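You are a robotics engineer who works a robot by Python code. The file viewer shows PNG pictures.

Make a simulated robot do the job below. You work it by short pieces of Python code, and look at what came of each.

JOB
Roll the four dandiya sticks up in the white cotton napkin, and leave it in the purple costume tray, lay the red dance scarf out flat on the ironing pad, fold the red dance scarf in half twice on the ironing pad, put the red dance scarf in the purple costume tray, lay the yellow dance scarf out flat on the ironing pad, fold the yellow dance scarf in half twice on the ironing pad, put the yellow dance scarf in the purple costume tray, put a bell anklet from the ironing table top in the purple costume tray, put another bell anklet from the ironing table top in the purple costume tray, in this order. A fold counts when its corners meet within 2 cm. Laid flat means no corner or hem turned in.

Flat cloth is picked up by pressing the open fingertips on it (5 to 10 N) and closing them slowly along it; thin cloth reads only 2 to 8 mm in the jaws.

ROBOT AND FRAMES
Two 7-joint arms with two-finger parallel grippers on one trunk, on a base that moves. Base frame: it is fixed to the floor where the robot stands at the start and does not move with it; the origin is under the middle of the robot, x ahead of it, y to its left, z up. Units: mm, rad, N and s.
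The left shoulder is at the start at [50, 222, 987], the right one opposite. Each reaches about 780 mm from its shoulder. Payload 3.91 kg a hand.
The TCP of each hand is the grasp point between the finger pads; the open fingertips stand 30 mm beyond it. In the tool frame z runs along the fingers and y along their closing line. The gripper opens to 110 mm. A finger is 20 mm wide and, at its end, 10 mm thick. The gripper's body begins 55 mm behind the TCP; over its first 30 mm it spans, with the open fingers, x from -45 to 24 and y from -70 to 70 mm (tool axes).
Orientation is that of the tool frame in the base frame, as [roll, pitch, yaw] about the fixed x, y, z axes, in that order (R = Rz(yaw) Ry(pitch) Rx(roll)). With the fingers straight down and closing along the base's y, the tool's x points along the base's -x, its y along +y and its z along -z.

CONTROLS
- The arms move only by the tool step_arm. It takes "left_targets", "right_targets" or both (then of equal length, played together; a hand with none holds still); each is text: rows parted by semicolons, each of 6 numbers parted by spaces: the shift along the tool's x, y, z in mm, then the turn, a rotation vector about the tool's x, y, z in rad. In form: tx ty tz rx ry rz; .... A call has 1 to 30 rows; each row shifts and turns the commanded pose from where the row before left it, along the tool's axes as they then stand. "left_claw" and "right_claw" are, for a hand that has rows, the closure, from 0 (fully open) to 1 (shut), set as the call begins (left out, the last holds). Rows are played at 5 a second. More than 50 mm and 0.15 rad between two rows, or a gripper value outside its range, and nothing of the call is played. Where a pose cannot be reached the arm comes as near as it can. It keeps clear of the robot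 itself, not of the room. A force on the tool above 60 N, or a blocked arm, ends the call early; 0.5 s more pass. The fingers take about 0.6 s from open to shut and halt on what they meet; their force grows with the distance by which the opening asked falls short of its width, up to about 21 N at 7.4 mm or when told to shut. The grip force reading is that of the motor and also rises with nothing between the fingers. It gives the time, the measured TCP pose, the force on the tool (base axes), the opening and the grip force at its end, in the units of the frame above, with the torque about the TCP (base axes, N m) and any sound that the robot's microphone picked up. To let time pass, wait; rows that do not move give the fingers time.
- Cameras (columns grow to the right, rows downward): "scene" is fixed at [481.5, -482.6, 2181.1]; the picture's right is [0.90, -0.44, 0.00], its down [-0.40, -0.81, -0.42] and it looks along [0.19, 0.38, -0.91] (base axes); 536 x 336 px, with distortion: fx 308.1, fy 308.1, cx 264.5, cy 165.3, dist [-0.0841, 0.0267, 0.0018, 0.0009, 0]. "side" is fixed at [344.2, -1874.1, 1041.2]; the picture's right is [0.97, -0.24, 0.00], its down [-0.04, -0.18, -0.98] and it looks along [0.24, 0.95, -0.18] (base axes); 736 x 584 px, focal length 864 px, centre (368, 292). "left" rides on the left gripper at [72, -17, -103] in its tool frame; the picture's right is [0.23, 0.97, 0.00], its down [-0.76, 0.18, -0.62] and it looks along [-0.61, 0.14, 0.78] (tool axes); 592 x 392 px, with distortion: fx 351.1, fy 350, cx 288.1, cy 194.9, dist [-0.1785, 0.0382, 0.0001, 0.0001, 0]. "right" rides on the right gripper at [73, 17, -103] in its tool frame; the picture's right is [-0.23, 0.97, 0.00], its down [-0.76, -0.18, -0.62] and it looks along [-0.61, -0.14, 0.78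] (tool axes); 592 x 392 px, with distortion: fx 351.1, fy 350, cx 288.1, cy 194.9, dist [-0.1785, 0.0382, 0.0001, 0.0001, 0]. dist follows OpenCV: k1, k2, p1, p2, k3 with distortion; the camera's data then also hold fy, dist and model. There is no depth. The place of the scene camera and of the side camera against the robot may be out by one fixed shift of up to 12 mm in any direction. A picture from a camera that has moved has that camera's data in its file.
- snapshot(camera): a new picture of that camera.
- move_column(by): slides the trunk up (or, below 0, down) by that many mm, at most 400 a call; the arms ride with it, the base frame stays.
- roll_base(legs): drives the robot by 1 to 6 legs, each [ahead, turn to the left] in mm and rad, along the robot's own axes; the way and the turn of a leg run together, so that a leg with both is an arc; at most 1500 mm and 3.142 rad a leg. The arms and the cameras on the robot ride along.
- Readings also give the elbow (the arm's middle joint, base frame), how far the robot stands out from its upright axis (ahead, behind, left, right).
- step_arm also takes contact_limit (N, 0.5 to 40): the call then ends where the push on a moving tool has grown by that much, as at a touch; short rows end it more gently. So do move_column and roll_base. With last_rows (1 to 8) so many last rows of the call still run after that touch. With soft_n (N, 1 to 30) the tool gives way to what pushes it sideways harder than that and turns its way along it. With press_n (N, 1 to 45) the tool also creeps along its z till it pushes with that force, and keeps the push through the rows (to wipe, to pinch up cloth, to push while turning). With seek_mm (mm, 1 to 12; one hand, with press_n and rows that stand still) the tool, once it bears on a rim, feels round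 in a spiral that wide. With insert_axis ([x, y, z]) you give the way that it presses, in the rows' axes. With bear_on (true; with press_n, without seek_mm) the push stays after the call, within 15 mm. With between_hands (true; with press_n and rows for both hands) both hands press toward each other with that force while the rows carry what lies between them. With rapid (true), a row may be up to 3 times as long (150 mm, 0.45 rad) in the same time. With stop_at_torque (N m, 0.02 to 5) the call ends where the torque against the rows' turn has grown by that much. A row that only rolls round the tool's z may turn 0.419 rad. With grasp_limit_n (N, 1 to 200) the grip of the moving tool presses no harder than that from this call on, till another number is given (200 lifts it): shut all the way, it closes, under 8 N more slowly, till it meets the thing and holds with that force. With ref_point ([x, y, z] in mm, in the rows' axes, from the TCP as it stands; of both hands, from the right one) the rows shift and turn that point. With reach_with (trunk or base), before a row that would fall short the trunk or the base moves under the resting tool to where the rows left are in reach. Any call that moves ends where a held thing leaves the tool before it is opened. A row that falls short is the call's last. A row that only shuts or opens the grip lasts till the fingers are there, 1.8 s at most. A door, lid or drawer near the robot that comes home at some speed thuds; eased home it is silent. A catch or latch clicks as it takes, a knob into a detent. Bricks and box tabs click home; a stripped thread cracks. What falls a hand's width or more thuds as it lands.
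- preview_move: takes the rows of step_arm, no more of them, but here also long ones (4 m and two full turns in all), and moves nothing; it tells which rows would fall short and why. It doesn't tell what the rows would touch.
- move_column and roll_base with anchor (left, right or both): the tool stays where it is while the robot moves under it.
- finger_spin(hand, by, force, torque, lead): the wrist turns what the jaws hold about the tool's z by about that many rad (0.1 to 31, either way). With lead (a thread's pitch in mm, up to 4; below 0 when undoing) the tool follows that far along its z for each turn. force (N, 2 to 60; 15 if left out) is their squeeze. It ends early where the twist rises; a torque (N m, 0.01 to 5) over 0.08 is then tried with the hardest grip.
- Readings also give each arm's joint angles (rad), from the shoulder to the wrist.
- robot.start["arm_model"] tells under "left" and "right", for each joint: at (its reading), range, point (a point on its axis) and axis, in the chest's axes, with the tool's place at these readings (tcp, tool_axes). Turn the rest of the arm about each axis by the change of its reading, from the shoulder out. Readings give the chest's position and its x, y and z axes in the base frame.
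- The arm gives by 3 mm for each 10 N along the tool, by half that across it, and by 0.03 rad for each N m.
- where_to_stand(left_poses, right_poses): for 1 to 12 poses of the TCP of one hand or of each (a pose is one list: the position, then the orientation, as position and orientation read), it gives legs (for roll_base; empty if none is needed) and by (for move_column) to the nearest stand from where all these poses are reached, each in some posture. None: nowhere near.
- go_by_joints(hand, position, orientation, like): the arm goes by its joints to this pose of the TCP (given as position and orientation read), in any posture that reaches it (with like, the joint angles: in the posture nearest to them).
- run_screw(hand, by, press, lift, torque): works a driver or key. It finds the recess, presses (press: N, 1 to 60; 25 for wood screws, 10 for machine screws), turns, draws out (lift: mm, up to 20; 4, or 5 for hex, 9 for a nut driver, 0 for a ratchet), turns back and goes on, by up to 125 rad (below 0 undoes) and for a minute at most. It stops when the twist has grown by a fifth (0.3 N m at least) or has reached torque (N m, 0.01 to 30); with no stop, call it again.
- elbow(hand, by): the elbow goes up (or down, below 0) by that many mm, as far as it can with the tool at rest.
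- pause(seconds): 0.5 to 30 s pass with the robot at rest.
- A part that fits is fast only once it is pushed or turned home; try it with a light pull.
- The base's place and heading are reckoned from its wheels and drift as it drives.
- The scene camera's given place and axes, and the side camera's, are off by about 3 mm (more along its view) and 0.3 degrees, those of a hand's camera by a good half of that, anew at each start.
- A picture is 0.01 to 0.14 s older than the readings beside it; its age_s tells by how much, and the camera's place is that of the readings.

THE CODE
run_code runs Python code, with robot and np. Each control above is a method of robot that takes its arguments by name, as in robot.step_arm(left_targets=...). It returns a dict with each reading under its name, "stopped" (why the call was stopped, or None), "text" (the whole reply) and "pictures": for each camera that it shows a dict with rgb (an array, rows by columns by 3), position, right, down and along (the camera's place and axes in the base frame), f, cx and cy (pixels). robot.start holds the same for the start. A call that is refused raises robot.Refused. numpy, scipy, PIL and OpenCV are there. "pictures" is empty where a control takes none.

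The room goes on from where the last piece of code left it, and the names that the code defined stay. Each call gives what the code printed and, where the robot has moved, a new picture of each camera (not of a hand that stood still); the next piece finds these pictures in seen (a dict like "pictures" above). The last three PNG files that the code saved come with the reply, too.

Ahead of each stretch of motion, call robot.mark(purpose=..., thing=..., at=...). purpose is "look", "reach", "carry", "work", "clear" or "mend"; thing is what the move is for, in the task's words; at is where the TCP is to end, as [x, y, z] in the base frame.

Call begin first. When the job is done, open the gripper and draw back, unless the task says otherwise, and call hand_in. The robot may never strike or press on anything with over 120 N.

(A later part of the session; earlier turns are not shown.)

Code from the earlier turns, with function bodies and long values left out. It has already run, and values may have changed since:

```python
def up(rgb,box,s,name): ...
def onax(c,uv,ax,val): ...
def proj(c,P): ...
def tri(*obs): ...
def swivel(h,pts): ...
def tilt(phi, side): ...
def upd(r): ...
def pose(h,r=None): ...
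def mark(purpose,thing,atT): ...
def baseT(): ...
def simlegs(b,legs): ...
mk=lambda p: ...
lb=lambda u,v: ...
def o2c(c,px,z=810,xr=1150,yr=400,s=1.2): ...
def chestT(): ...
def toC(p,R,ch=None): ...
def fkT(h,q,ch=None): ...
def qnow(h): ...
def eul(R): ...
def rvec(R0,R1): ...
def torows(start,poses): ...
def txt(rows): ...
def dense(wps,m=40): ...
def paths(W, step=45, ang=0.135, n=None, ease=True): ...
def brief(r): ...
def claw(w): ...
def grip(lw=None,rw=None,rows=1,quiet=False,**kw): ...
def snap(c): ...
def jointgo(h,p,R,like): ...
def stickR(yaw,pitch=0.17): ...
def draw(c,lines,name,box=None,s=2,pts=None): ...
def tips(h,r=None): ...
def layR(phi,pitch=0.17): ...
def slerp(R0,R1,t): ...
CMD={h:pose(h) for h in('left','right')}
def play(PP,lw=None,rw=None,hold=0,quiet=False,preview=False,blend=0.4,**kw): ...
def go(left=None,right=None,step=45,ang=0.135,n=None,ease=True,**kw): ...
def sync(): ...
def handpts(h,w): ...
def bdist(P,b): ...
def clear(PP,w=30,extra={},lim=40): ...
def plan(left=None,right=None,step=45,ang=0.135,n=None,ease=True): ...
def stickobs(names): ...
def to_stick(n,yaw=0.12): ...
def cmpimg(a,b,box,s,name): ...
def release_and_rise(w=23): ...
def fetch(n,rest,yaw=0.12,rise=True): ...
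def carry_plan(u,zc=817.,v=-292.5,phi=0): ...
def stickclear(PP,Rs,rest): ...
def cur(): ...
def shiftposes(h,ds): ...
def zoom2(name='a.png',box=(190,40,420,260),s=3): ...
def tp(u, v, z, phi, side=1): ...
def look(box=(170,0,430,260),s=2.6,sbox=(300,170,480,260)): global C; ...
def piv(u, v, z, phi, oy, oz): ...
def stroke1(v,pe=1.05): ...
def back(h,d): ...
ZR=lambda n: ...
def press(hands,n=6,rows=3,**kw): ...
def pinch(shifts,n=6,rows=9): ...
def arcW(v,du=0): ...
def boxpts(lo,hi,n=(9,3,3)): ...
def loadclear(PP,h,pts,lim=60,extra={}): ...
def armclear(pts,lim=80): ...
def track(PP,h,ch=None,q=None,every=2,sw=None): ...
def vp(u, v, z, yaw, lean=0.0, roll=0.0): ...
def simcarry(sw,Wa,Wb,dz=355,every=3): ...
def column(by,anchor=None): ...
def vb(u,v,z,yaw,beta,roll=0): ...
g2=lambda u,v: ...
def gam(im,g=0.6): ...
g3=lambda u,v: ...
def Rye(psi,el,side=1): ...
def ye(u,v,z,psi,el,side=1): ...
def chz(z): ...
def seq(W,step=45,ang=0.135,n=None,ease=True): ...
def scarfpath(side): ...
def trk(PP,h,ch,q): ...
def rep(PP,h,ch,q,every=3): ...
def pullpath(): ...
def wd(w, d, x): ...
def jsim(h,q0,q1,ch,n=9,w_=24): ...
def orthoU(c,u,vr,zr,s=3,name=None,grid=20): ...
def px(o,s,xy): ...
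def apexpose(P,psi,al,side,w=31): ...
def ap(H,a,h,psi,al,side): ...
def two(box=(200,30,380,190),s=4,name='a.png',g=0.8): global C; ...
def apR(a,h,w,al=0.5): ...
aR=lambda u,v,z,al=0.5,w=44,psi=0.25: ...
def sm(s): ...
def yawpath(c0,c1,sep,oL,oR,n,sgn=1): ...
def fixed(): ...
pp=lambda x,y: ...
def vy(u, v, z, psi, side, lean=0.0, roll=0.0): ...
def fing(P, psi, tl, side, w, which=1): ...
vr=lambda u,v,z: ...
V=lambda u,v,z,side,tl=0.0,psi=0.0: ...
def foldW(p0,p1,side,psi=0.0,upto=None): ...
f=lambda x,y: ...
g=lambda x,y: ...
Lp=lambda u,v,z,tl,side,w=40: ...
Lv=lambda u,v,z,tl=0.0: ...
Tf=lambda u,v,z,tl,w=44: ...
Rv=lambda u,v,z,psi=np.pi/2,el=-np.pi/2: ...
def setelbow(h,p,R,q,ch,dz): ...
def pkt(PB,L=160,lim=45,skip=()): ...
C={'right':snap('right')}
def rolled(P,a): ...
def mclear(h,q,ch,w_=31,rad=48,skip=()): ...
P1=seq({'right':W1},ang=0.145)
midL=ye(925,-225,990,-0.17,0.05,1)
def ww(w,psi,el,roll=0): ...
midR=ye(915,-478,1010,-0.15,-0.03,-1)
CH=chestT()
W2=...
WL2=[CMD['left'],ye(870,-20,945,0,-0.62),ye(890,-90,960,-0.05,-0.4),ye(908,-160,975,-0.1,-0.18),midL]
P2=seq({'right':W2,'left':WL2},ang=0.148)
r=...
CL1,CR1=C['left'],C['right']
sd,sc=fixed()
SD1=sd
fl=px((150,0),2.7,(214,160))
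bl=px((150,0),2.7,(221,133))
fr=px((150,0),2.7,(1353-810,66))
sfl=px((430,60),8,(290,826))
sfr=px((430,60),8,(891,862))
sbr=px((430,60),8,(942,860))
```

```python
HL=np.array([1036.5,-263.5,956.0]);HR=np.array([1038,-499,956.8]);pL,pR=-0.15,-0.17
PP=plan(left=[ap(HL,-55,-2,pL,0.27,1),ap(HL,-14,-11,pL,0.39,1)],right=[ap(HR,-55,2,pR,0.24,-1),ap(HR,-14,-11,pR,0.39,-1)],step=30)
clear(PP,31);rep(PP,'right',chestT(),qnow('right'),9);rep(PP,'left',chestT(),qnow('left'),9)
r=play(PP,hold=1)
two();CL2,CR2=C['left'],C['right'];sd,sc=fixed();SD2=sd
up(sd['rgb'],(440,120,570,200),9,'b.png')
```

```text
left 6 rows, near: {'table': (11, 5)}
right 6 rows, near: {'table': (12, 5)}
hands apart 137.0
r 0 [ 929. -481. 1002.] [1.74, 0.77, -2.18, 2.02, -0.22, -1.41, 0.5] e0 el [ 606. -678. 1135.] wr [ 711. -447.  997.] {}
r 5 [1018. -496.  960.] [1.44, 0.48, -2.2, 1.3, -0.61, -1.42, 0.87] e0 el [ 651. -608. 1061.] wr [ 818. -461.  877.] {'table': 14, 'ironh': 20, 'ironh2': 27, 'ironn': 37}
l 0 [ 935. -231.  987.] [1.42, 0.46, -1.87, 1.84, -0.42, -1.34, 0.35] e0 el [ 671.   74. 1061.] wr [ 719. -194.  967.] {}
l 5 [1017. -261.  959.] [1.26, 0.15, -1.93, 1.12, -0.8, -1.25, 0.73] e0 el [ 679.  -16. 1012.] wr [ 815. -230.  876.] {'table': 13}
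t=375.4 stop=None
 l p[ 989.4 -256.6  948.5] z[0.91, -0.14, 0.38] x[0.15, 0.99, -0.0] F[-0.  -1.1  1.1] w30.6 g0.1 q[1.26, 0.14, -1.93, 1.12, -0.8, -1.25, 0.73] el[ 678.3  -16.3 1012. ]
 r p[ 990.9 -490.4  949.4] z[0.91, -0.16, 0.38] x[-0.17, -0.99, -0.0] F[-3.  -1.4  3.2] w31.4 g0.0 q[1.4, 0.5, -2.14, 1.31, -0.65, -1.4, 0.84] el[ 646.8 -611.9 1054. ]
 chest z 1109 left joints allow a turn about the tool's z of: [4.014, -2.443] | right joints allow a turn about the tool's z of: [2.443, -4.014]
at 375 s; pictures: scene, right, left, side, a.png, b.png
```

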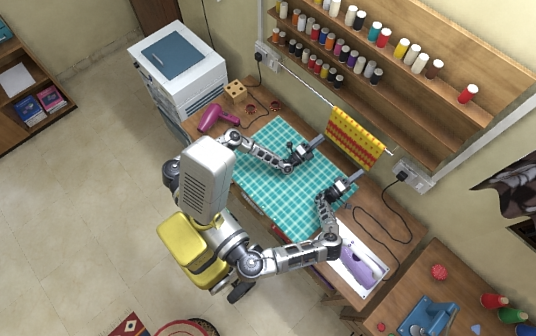

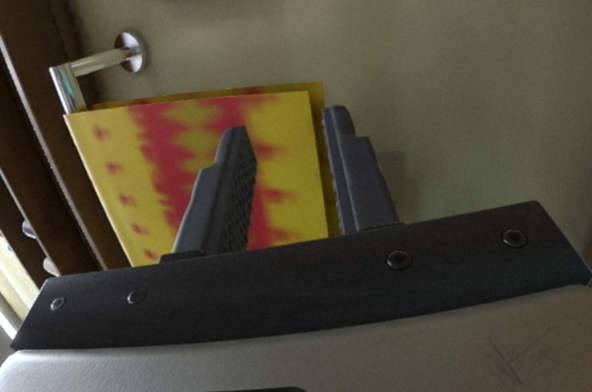

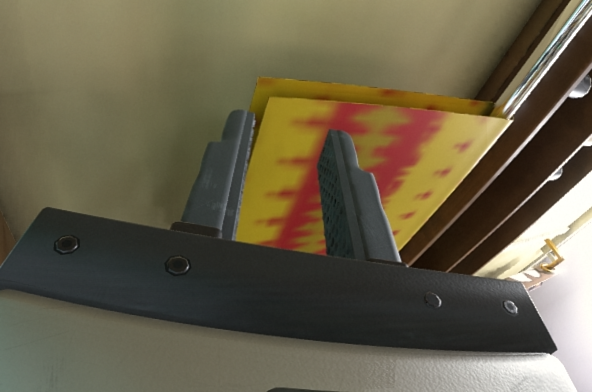

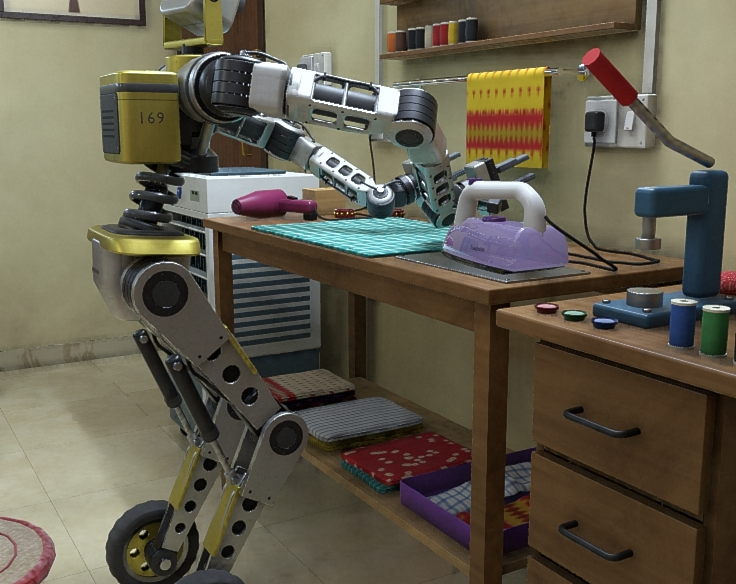

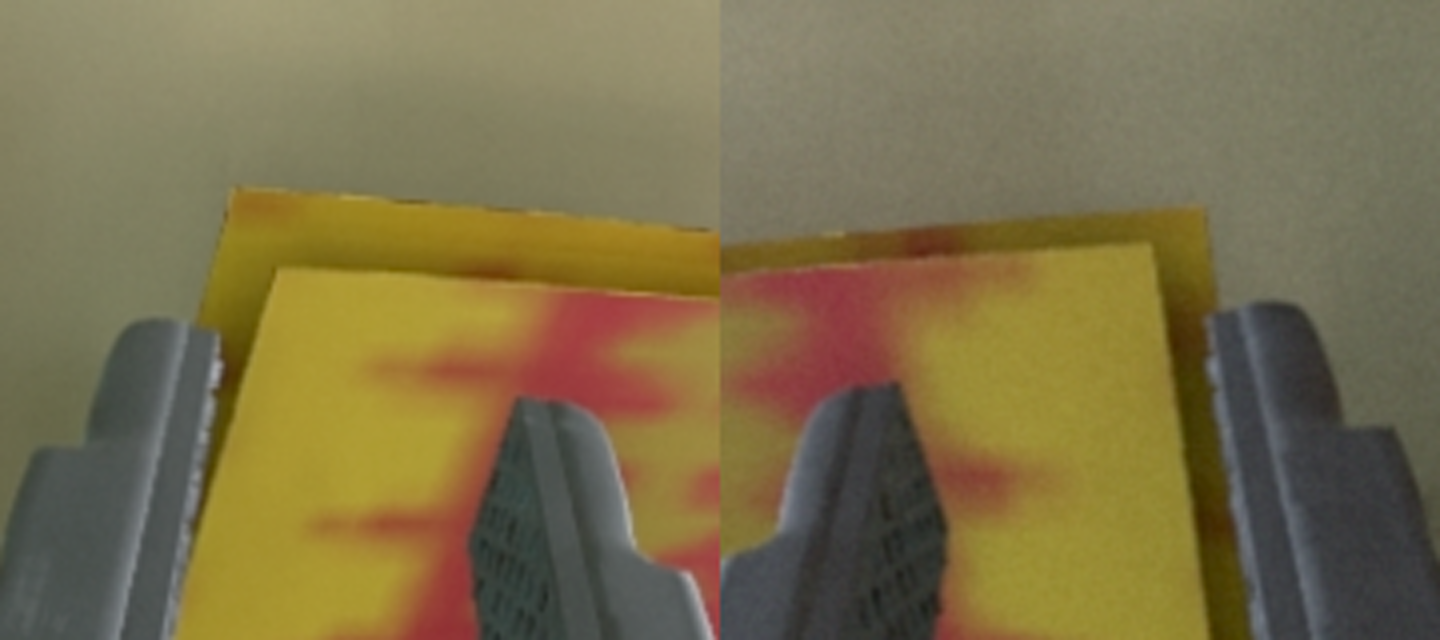

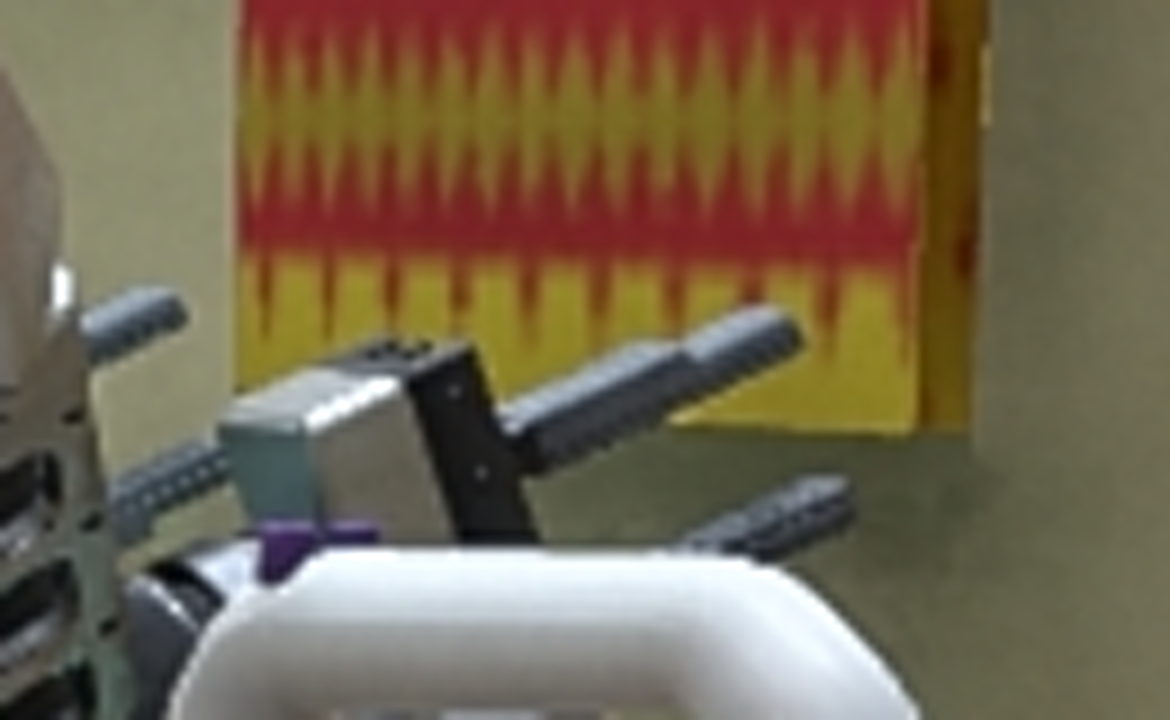

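```python
fl2=px((200,30),4,(277,267));bl2=px((200,30),4,(233,187));fr2=px((200,30),4,(1150-720,243));br2=px((200,30),4,(1206-720,207))
print('FL',tri((CL1,fl),(CL2,fl2)),'BL',tri((CL1,bl),(CL2,bl2)),'FR',tri((CR1,fr),(CR2,fr2)))
sfr2=px((440,120),9,(916,434));sbr2=px((440,120),9,(971,432))
print('FR side',tri((CR2,fr2),(SD2,sfr2)),'BR',tri((CR2,br2),(SD2,sbr2)),'FL side',tri((CL2,fl2),(SD1,sfl)))
for h,c in(('left',CL2),('right',CR2)):
    print(h,[( (proj(c,t)[0]+0.5-[200,30])*4).round().tolist() for t in tips(h)],np.array(tips(h)).round(1).tolist())
print([((proj(SD2,t)[0]+0.5-[440,120])*9).round().tolist() for t in tips('right')])
print([((proj(SD2,t)[0]+0.5-[440,120])*9).round().tolist() for t in tips('left')])
```

```text
FL (array([1038.6, -254.2,  955.4]), [0.1, 0.1]) BL (array([1056.1, -254.7,  955.3]), [0.3, 0.3]) FR (array([1036.3, -510.3,  956.9]), [0.2, 0.2])
FR side (array([1039.5, -510.1,  957.4]), [0.9, 0.9]) BR (array([1057.2, -509.7,  957.1]), [0.5, 0.5]) FL side (array([1037.9, -253.5,  957. ]), [1.9, 1.9])
left [[206.0, 487.0], [473.0, 540.0], [239.0, 325.0], [526.0, 386.0]] [[1021.0, -271.6, 945.9], [1009.5, -269.7, 974.2], [1024.1, -251.8, 945.8], [1012.5, -249.9, 974.1]]
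right [[243.0, 533.0], [516.0, 479.0], [191.0, 379.0], [485.0, 317.0]] [[1014.1, -484.3, 975.4], [1025.8, -486.1, 946.3], [1010.8, -504.0, 975.3], [1022.5, -505.8, 946.2]]
[[758.0, 351.0], [798.0, 476.0], [803.0, 354.0], [843.0, 481.0]]
[[228.0, 443.0], [189.0, 332.0], [191.0, 440.0], [153.0, 330.0]]
at 375 s; pictures: none, as the robot has not moved
```

```python
HL=np.array([1038.5,-264.5,956.3]);HR=np.array([1037.5,-499.0,957.0])
st_=[(-2,-7,0.42),(8,-4,0.46),(14,0,0.5),(14.5,10,0.5)]
PP=plan(left=[ap(HL,a,h,pL,al,1) for a,h,al in st_],right=[ap(HR,a,h,pR,al,-1) for a,h,al in st_],step=7)
clear(PP,31)
r=play(PP,hold=1)
two();sd,sc=fixed()
up(sd['rgb'],(440,120,570,200),9,'b.png')
print(np.array(tips('left')).round(1),np.array(tips('right')).round(1))
```

```text
left 7 rows, near: {'table': (-2, 4)}
right 7 rows, near: {'table': (-1, 4)}
hands apart 138.0
t=377.1 stop=None
 l p[1020.2 -261.4  965.5] z[0.86, -0.13, 0.48] x[0.15, 0.99, 0.0] F[ 0.4 -0.7 -1.7] w30.6 g0.0 q[1.25, 0.02, -1.93, 0.81, -0.9, -1.21, 0.89] el[ 676.7  -53.4 1008. ]
 r p[1018.4 -495.4  966.6] z[0.86, -0.15, 0.48] x[-0.17, -0.99, -0.0] F[-2.3 -2.1  3.1] w31.4 g0.2 q[1.39, 0.41, -2.15, 1.08, -0.7, -1.38, 0.95] el[ 656.8 -588.8 1047. ]
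 chest z 1109 left joints allow a turn about the tool's z of: [4.014, -2.094] | right joints allow a turn about the tool's z of: [2.269, -4.014]
[[1051.9 -276.4  966.6]
 [1037.2 -274.3  993.4]
 [1054.9 -256.6  966.7]
 [1040.3 -254.5  993.5]] [[1038.5 -488.7  994.9]
 [1053.5 -491.2  967.4]
 [1035.2 -508.5  994.8]
 [1050.2 -510.9  967.3]]
at 378 s; pictures: scene, right, left, side, a.png, b.png
```

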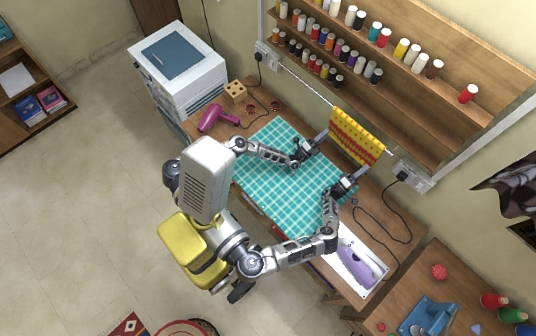

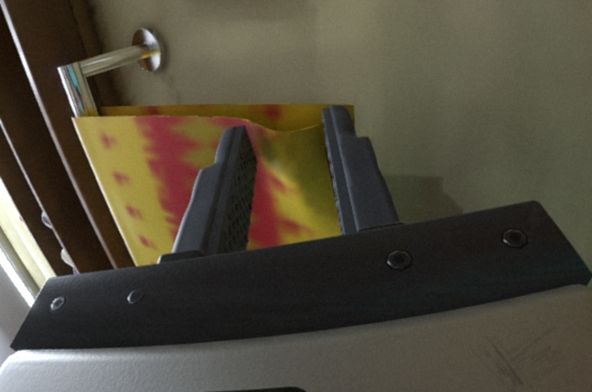

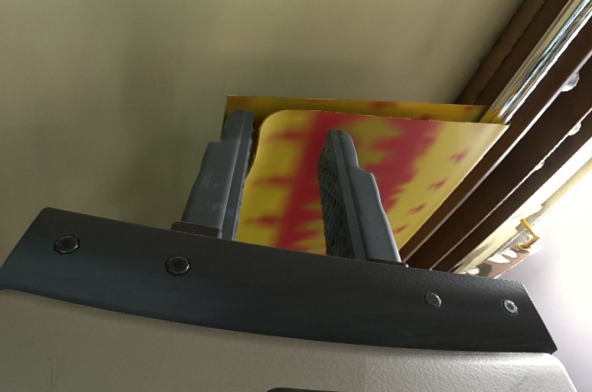

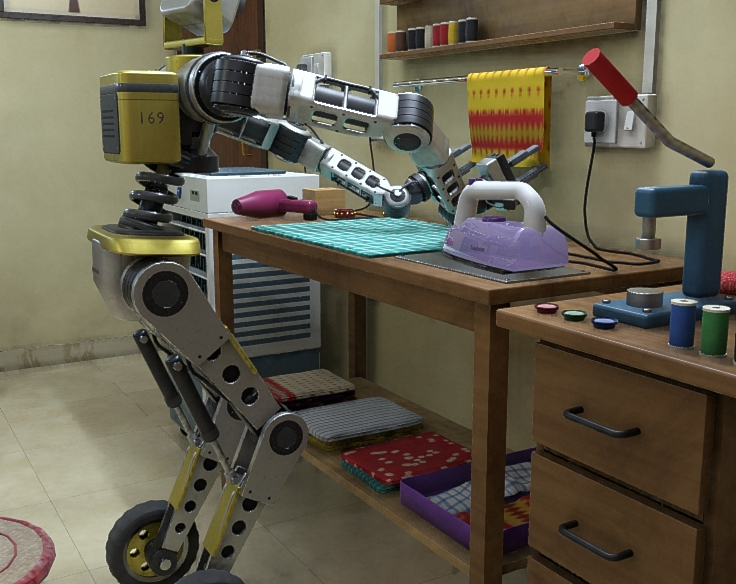

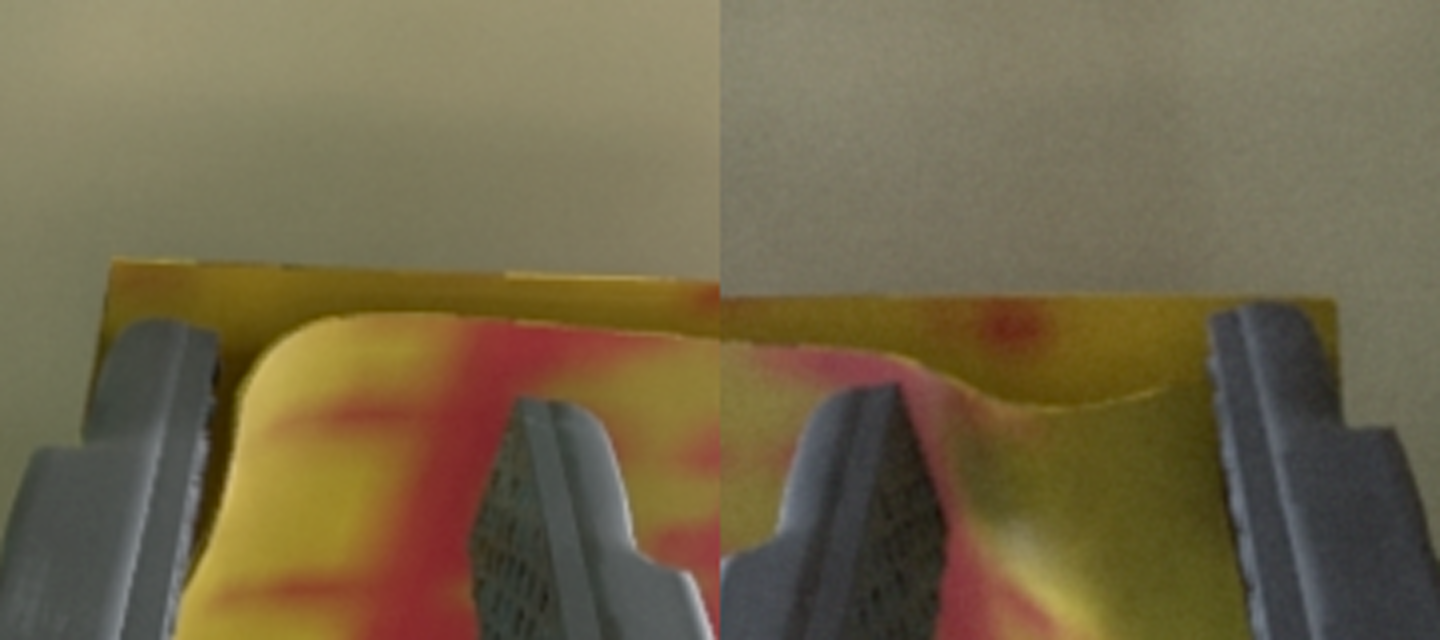

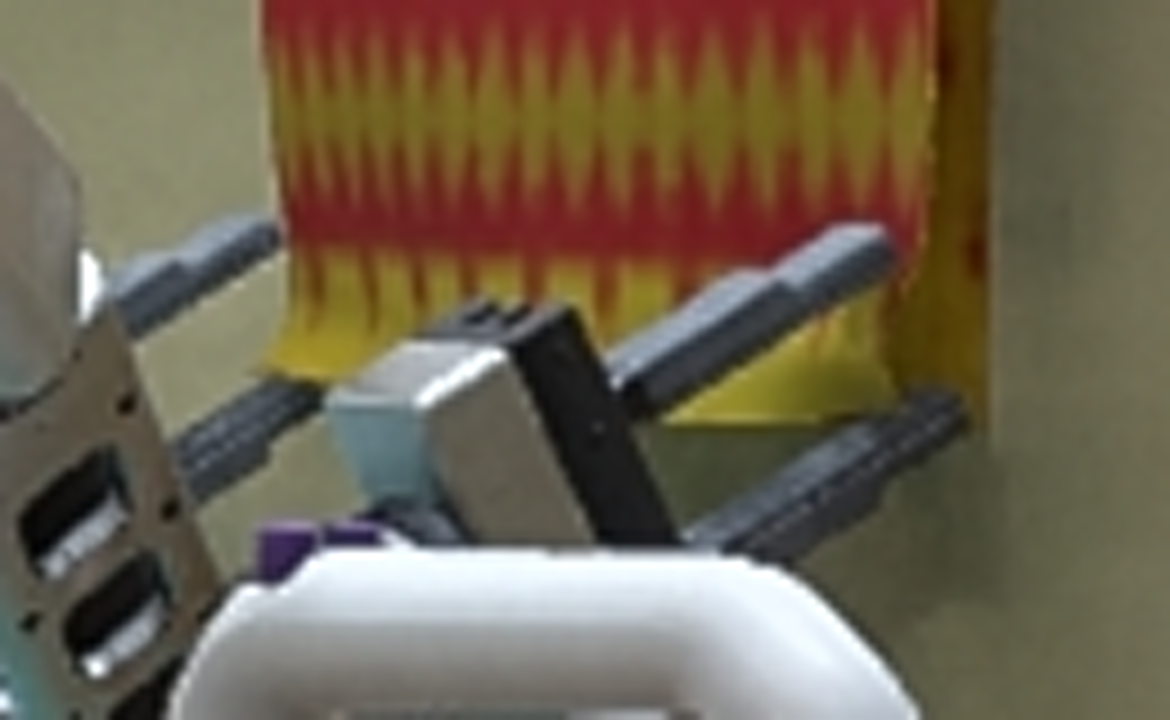

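```python
mark('reach','yellow dance scarf',(1010,-495,968))
PP={'right':[ap(HR,11,7.0,pR,0.40,-1),ap(HR,7.5,4.8,pR,0.30,-1),ap(HR,4,3.4,pR,0.20,-1)]}
clear(PP,31)
r=play(PP,hold=1)
two();sd,sc=fixed()
up(sd['rgb'],(440,120,570,200),9,'b.png')
print(np.array(tips('right')).round(1))
```

```text
right 3 rows, near: {'table': (28, 0)}
t=378.7 stop=None
 l p[1020.3 -261.3  965.3] z[0.86, -0.13, 0.48] x[0.15, 0.99, 0.0] F[ 1.3 -1.4 -0.4] w30.6 g0.1 q[1.24, 0.01, -1.94, 0.79, -0.91, -1.21, 0.9] el[ 676.1  -55.3 1009. ]
 r p[1009.2 -494.2  969.6] z[0.97, -0.17, 0.19] x[-0.17, -0.99, -0.0] F[-0.3 -1.7  3. ] w31.4 g0.0 q[1.52, 0.55, -2.12, 1.4, -0.45, -1.22, 0.73] el[ 645.1 -625.  1089. ]
 chest z 1112 right joints allow a turn about the tool's z of: [5.76, -4.014]
[[1036.9 -488.9  990.9]
 [1042.9 -489.9  960.1]
 [1033.5 -508.6  990.8]
 [1039.5 -509.6  960. ]]
at 379 s; pictures: scene, right, side, a.png, b.png
```

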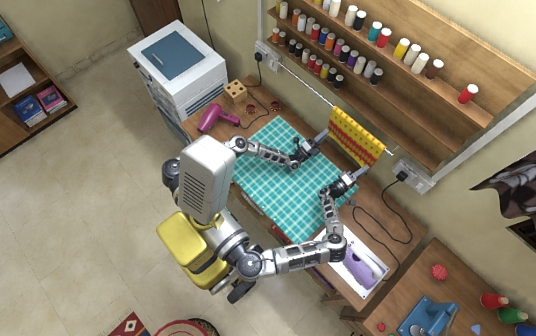

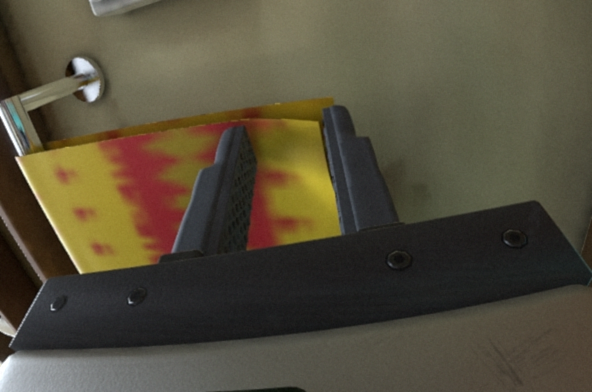

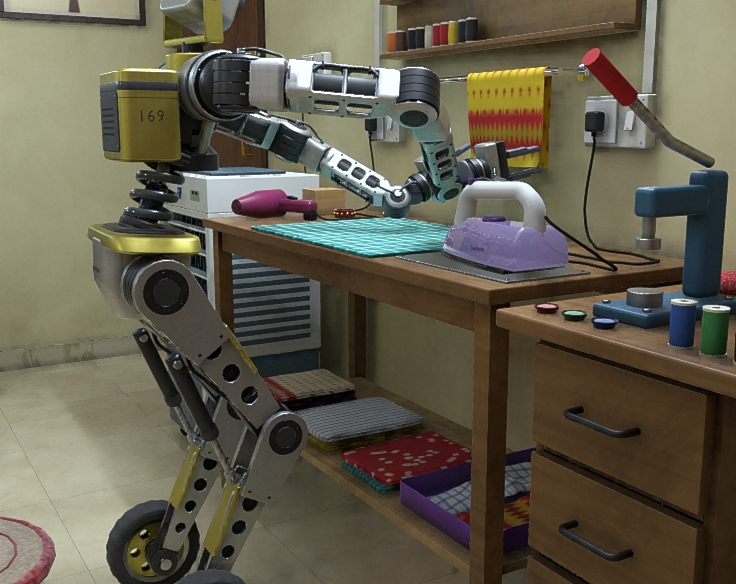

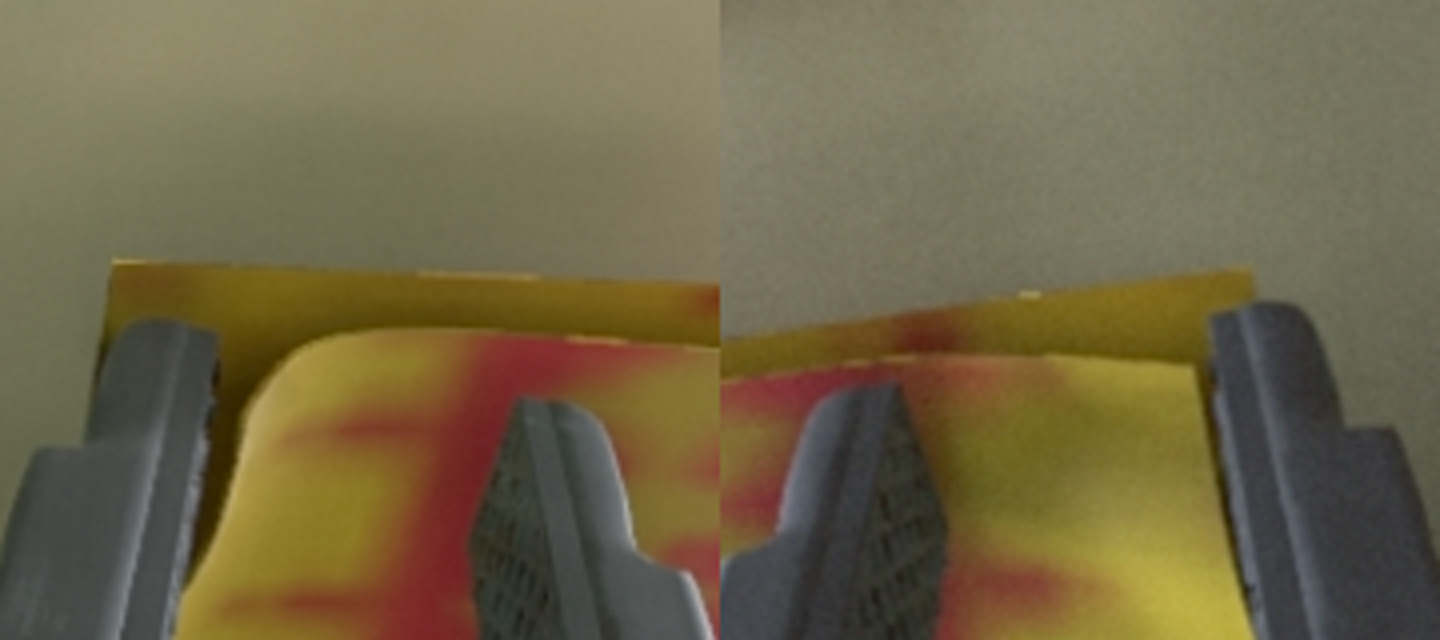

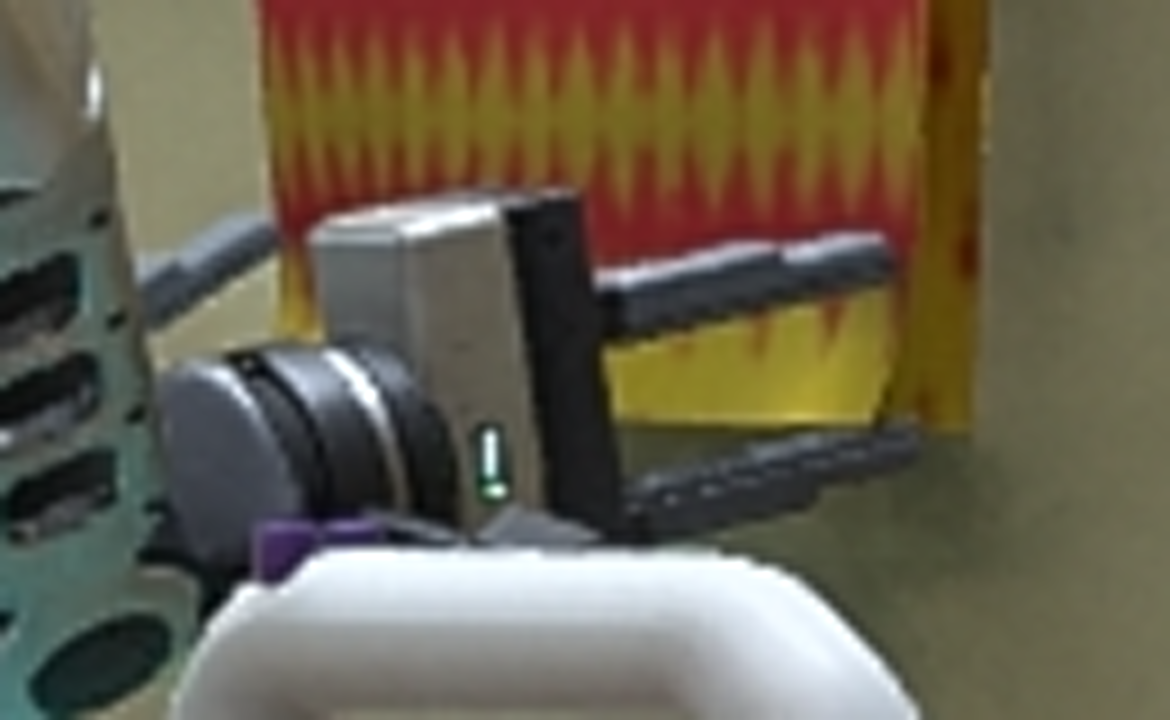

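```python
r=grip(lw=0,rw=0,rows=2,grasp_limit_n=200)
two();sd,sc=fixed()
up(sd['rgb'],(440,120,570,200),9,'b.png')
for h in('left','right'):
    p,R=pose(h);print(h,[((proj(C[h],p+R@[10,0,z])[0]+0.5-[200,30])*4).round().tolist() for z in(30,20,10,0)])
```

```text
t=379.4 stop=None
 l p[1020.2 -261.1  966.1] z[0.86, -0.13, 0.48] x[0.15, 0.99, 0.0] F[ 1.2 -1.4 -0.6] w1.8 g21.7 q[1.24, 0.01, -1.94, 0.8, -0.91, -1.21, 0.9] el[ 676.1  -55.3 1009. ]
 r p[1009.2 -494.2  969.8] z[0.97, -0.17, 0.19] x[-0.17, -0.99, -0.0] F[-0.7 -1.4  3.1] w1.8 g20.9 q[1.52, 0.55, -2.12, 1.4, -0.45, -1.22, 0.73] el[ 645.1 -625.  1089. ]
 chest z 1112 left joints allow a turn about the tool's z of: [4.014, -2.094] | right joints allow a turn about the tool's z of: [5.76, -4.014]
left [[385.0, 356.0], [387.0, 402.0], [389.0, 453.0], [391.0, 511.0]]
right [[335.0, 347.0], [334.0, 392.0], [333.0, 442.0], [332.0, 500.0]]
at 380 s; pictures: scene, right, left, side, a.png, b.png
```

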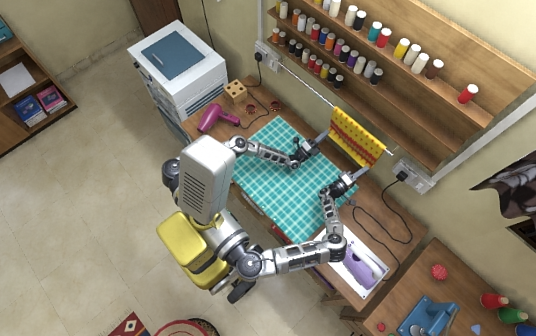

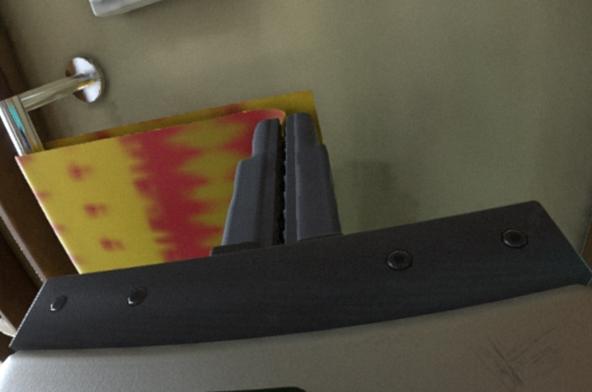

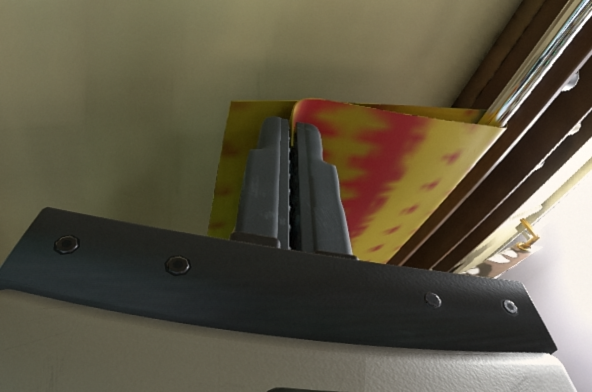

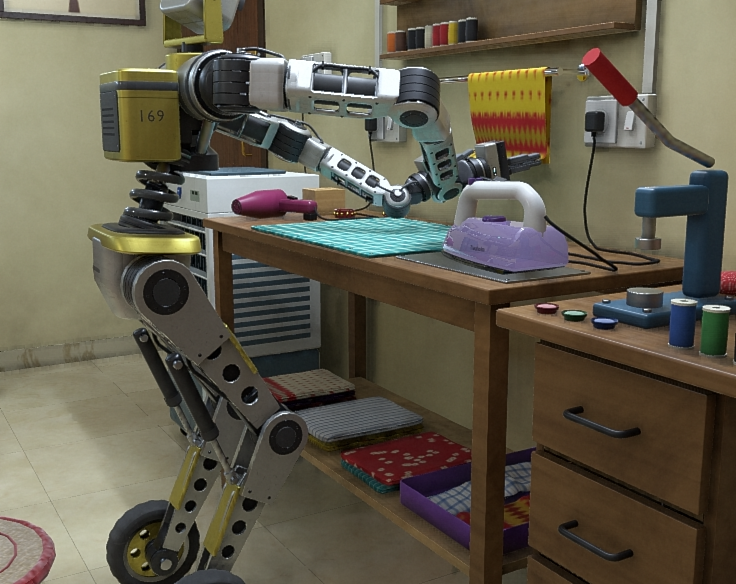

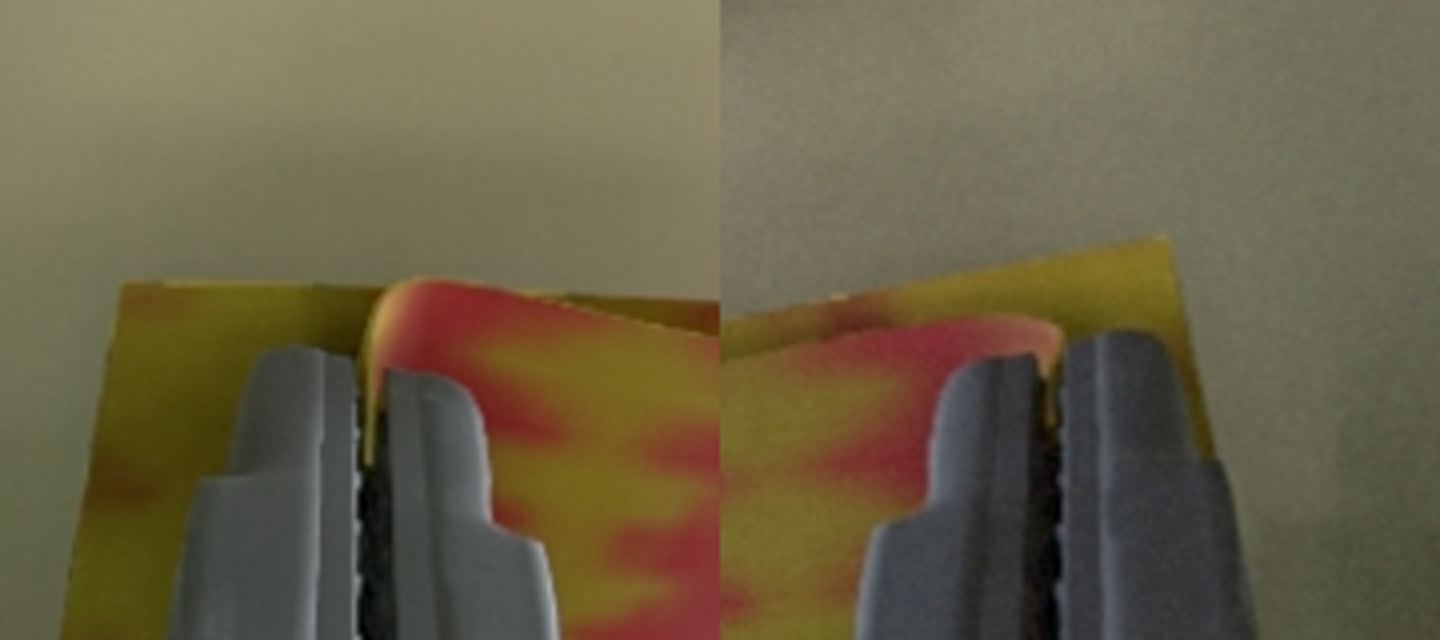

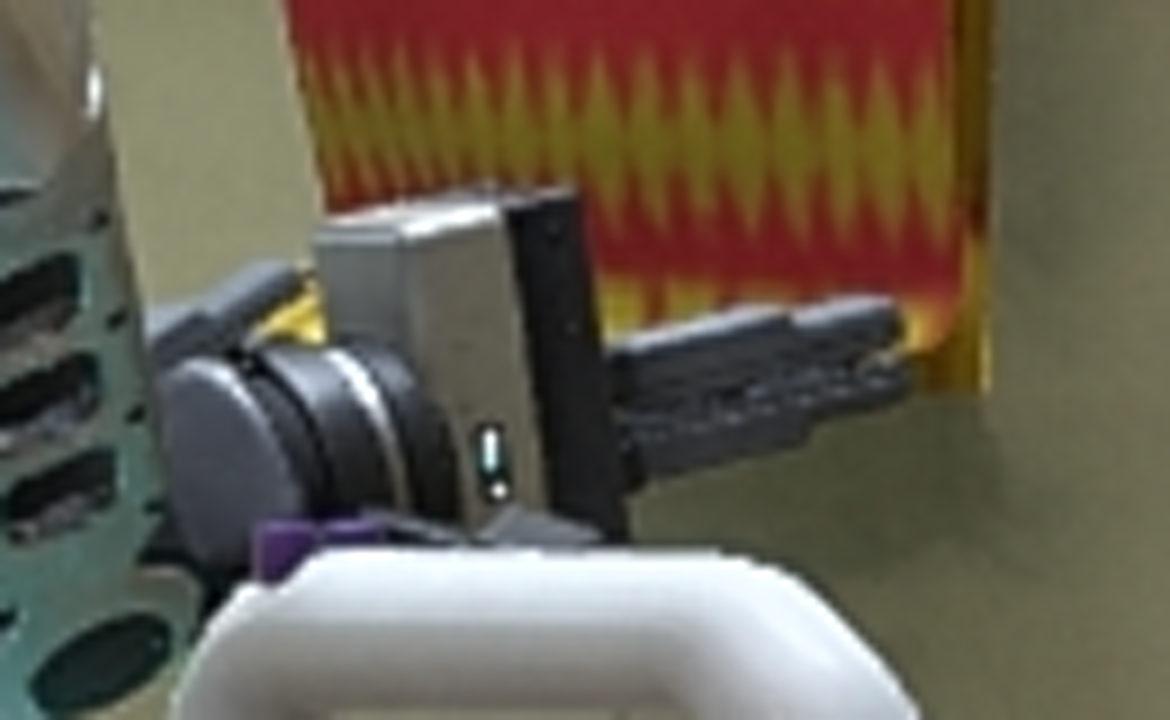

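```python
CH=chestT()
WL=[ye(988,-264,1030,-0.17,0.33),ye(922,-263,1140,-0.22,0.05),ye(880,-258,1245,-0.3,-0.15),ye(785,-248,1290,-0.45,-0.28),ye(735,-240,1305,-0.66,-0.28)]
WR=[ye(982,-497,1028,-0.15,0.15,-1),ye(916,-496,1139,-0.1,0.0,-1),ye(874,-491,1247,-0.05,-0.18,-1),ye(779,-481,1293,0.0,-0.4,-1),ye(730,-473,1308,0.05,-0.48,-1)]
S1=plan(left=WL,right=WR,step=32);q4=rep(S1,'right',CH,qnow('right'),4);q4L=rep(S1,'left',CH,qnow('left'),4);clear(S1,2)
pv_=play(S1,preview=True)
def yawpath2(c0,c1,sep,oL,oR,n,bow=0,lag=1.0):
    L=[];Rr_=[]
    for i in range(1,n+1):
        s=0.5*sm(i/n)+0.5*i/n;sl=s**lag;th=sl*np.pi/2;c=np.array(c0)+(np.array(c1)-np.array(c0))*s+[bow*np.sin(np.pi*s),0,0];d=np.array([-np.sin(th),np.cos(th),0])*sep/2
        a=np.array(oL[0])+(np.array(oL[1])-np.array(oL[0]))*np.array([sl,sl]);b=np.array(oR[0])+(np.array(oR[1])-np.array(oR[0]))*s
        L.append(ye(*(c+d),a[0],a[1],1));Rr_.append(ye(*(c-d),b[0],b[1],-1))
    return {'left':L,'right':Rr_}
Y=yawpath2((733,-356,1306),(812,40,1235),233,((-0.66,-0.28),(0.75,-0.8)),((0.05,-0.48),(0.97,-0.17)),19,bow=35,lag=1.15)
q5=rep(Y,'right',CH,q4,3);q5L=rep(Y,'left',CH,q4L,2);clear(Y,2)
```

```text
r 0 [1024. -499.  989.] [1.56, 0.6, -2.12, 1.5, -0.43, -1.24, 0.69] e0 el [ 638. -638. 1099.] wr [ 811. -463.  948.] {'ironh': 43, 'ironh2': 35}
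r 4 [ 952. -497. 1079.] [1.85, 0.85, -2.09, 2.0, -0.17, -1.24, 0.4] e0 el [ 585. -695. 1161.] wr [ 734. -469. 1061.] {}
r 8 [ 899. -494. 1184.] [2.23, 1.0, -1.99, 2.18, 0.41, -1.15, 0.04] e0 el [ 527. -721. 1214.] wr [ 680. -477. 1201.] {}
r 12 [ 827. -486. 1270.] [2.57, 1.02, -1.85, 2.13, 1.15, -1.23, -0.36] e0 el [ 479. -723. 1256.] wr [ 616. -481. 1333.] {}
r 16 [ 730. -473. 1308.] [2.78, 1.01, -1.69, 2.08, 1.65, -1.47, -0.55] e0 el [ 445. -721. 1275.] wr [ 535. -483. 1410.] {}
l 0 [1032. -265.  992.] [1.29, 0.11, -1.91, 1.03, -0.84, -1.23, 0.77] e0 el [ 682.  -27. 1022.] wr [ 837. -234.  895.] {'table': 32}
l 4 [ 958. -264. 1081.] [1.52, 0.39, -1.76, 1.76, -0.37, -1.27, 0.27] e0 el [ 682.   54. 1093.] wr [ 746. -222. 1037.] {}
l 8 [ 905. -261. 1184.] [1.8, 0.49, -1.54, 2.0, 0.29, -1.29, -0.05] e0 el [ 665.   81. 1176.] wr [ 692. -206. 1191.] {}
l 12 [ 833. -253. 1267.] [2.05, 0.56, -1.33, 2.04, 0.89, -1.32, -0.31] e0 el [ 631.  104. 1237.] wr [ 633. -174. 1314.] {}
l 16 [ 735. -240. 1305.] [2.12, 0.74, -1.09, 2.15, 1.35, -1.24, -0.55] e0 el [ 595.  149. 1242.] wr [ 568. -110. 1366.] {}
left 17 rows, near: {'table': (29, 0)}
right 17 rows, near: {}
hands apart 140.0
17 rows: every row is in reach
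r 0 [ 742. -460. 1304.] [2.75, 0.99, -1.7, 2.08, 1.62, -1.42, -0.54] e0 el [ 452. -718. 1277.] wr [ 547. -476. 1404.] {}
r 3 [ 785. -406. 1294.] [2.63, 0.88, -1.72, 2.03, 1.52, -1.22, -0.52] e0 el [ 484. -697. 1290.] wr [ 589. -446. 1386.] {}
r 6 [ 841. -327. 1282.] [2.48, 0.69, -1.74, 1.91, 1.38, -0.99, -0.5] e0 el [ 534. -657. 1300.] wr [ 649. -399. 1363.] {}
r 9 [ 890. -229. 1268.] [2.32, 0.45, -1.74, 1.69, 1.26, -0.76, -0.51] e0 el [ 589. -596. 1297.] wr [ 711. -337. 1336.] {}
r 12 [ 920. -124. 1255.] [2.18, 0.19, -1.72, 1.4, 1.23, -0.55, -0.6] e0 el [ 631. -520. 1278.] wr [ 759. -264. 1310.] {}
r 15 [ 929.  -28. 1243.] [2.06, -0.08, -1.69, 1.07, 1.39, -0.39, -0.87] e0 el [ 649. -441. 1249.] wr [ 790. -192. 1288.] {}
r 18 [ 928.   40. 1235.] [1.93, -0.32, -1.54, 0.72, 1.66, -0.38, -1.37] e0 el [ 648. -373. 1210.] wr [ 806. -139. 1272.] {}
l 0 [ 735. -228. 1304.] [2.13, 0.77, -1.09, 2.16, 1.37, -1.26, -0.55] e0 el [ 590.  156. 1240.] wr [ 566. -102. 1367.] {}
l 2 [ 739. -196. 1298.] [2.15, 0.83, -1.09, 2.17, 1.4, -1.33, -0.55] e0 el [ 577.  169. 1237.] wr [ 561.  -88. 1368.] {}
l 4 [ 741. -158. 1291.] [2.18, 0.88, -1.1, 2.19, 1.43, -1.44, -0.52] e0 el [ 563.  181. 1237.] wr [ 553.  -75. 1370.] {}
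l 6 [ 739. -117. 1282.] [2.23, 0.92, -1.12, 2.2, 1.45, -1.59, -0.47] e0 el [ 551.  188. 1239.] wr [ 546.  -67. 1374.] {}
l 8 [ 734.  -79. 1273.] [2.28, 0.93, -1.16, 2.19, 1.48, -1.75, -0.39] e0 el [ 543.  191. 1244.] wr [ 541.  -65. 1378.] {}
l 10 [ 725.  -44. 1264.] [2.33, 0.93, -1.2, 2.18, 1.51, -1.91, -0.29] e0 el [ 538.  191. 1250.] wr [ 540.  -66. 1382.] {}
l 12 [ 714.  -15. 1255.] [2.43, 0.93, -1.33, 2.15, 1.56, -2.01, -0.17] e0 el [ 525.  191. 1262.] wr [ 546.  -69. 1386.] {}
l 14 [ 705.    9. 1247.] [2.63, 0.93, -1.59, 2.12, 1.65, -2.01, -0.06] e0 el [ 497.  191. 1281.] wr [ 557.  -70. 1389.] {}
l 16 [ 698.   27. 1240.] [2.76, 0.91, -1.78, 2.08, 1.72, -2.01, 0.02] e0 el [ 479.  188. 1295.] wr [ 570.  -68. 1391.] {}
l 18 [ 696.   40. 1235.] [2.84, 0.89, -1.91, 2.05, 1.76, -2.01, 0.07] e0 el [ 469.  185. 1302.] wr [ 583.  -64. 1393.] {}
left 19 rows, near: {}
right 19 rows, near: {}
hands apart 120.0
at 380 s; pictures: scene, side
```

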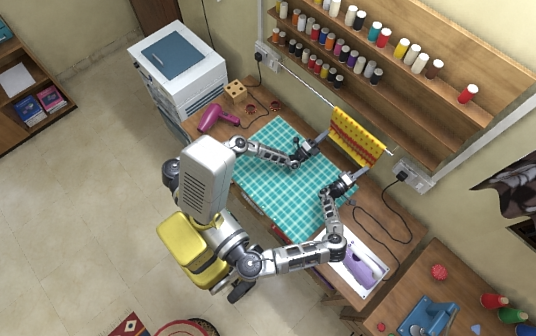

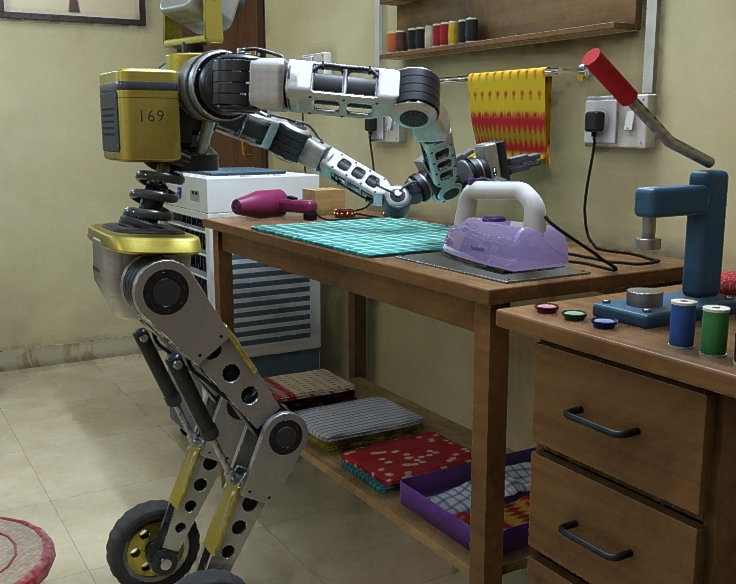

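```python
mark('carry','yellow dance scarf',(712,-222,1313))
r=play(S1,lw=0,rw=0)
two()
```

```text
t=384.7 stop=None
 l p[ 711.9 -222.9 1313.1] z[0.76, -0.59, -0.27] x[0.61, 0.79, 0.0] F[ 1.6 -1.5  0.8] w1.8 g21.1 q[2.15, 0.74, -1.12, 2.14, 1.35, -1.23, -0.54] el[ 590.8  149.4 1244. ]
 r p[ 704.  -473.9 1321.6] z[0.89, 0.04, -0.46] x[0.05, -1.0, 0.0] F[-1.7  0.5  2. ] w1.8 g20.8 q[2.66, 1.01, -1.54, 2.07, 1.61, -1.54, -0.55] el[ 462.3 -721.  1265. ]
 chest z 1110 left joints allow a turn about the tool's z of: [2.443, -3.84] | right joints allow a turn about the tool's z of: [3.491, -2.443]
at 385 s; pictures: scene, right, left, side, a.png
```

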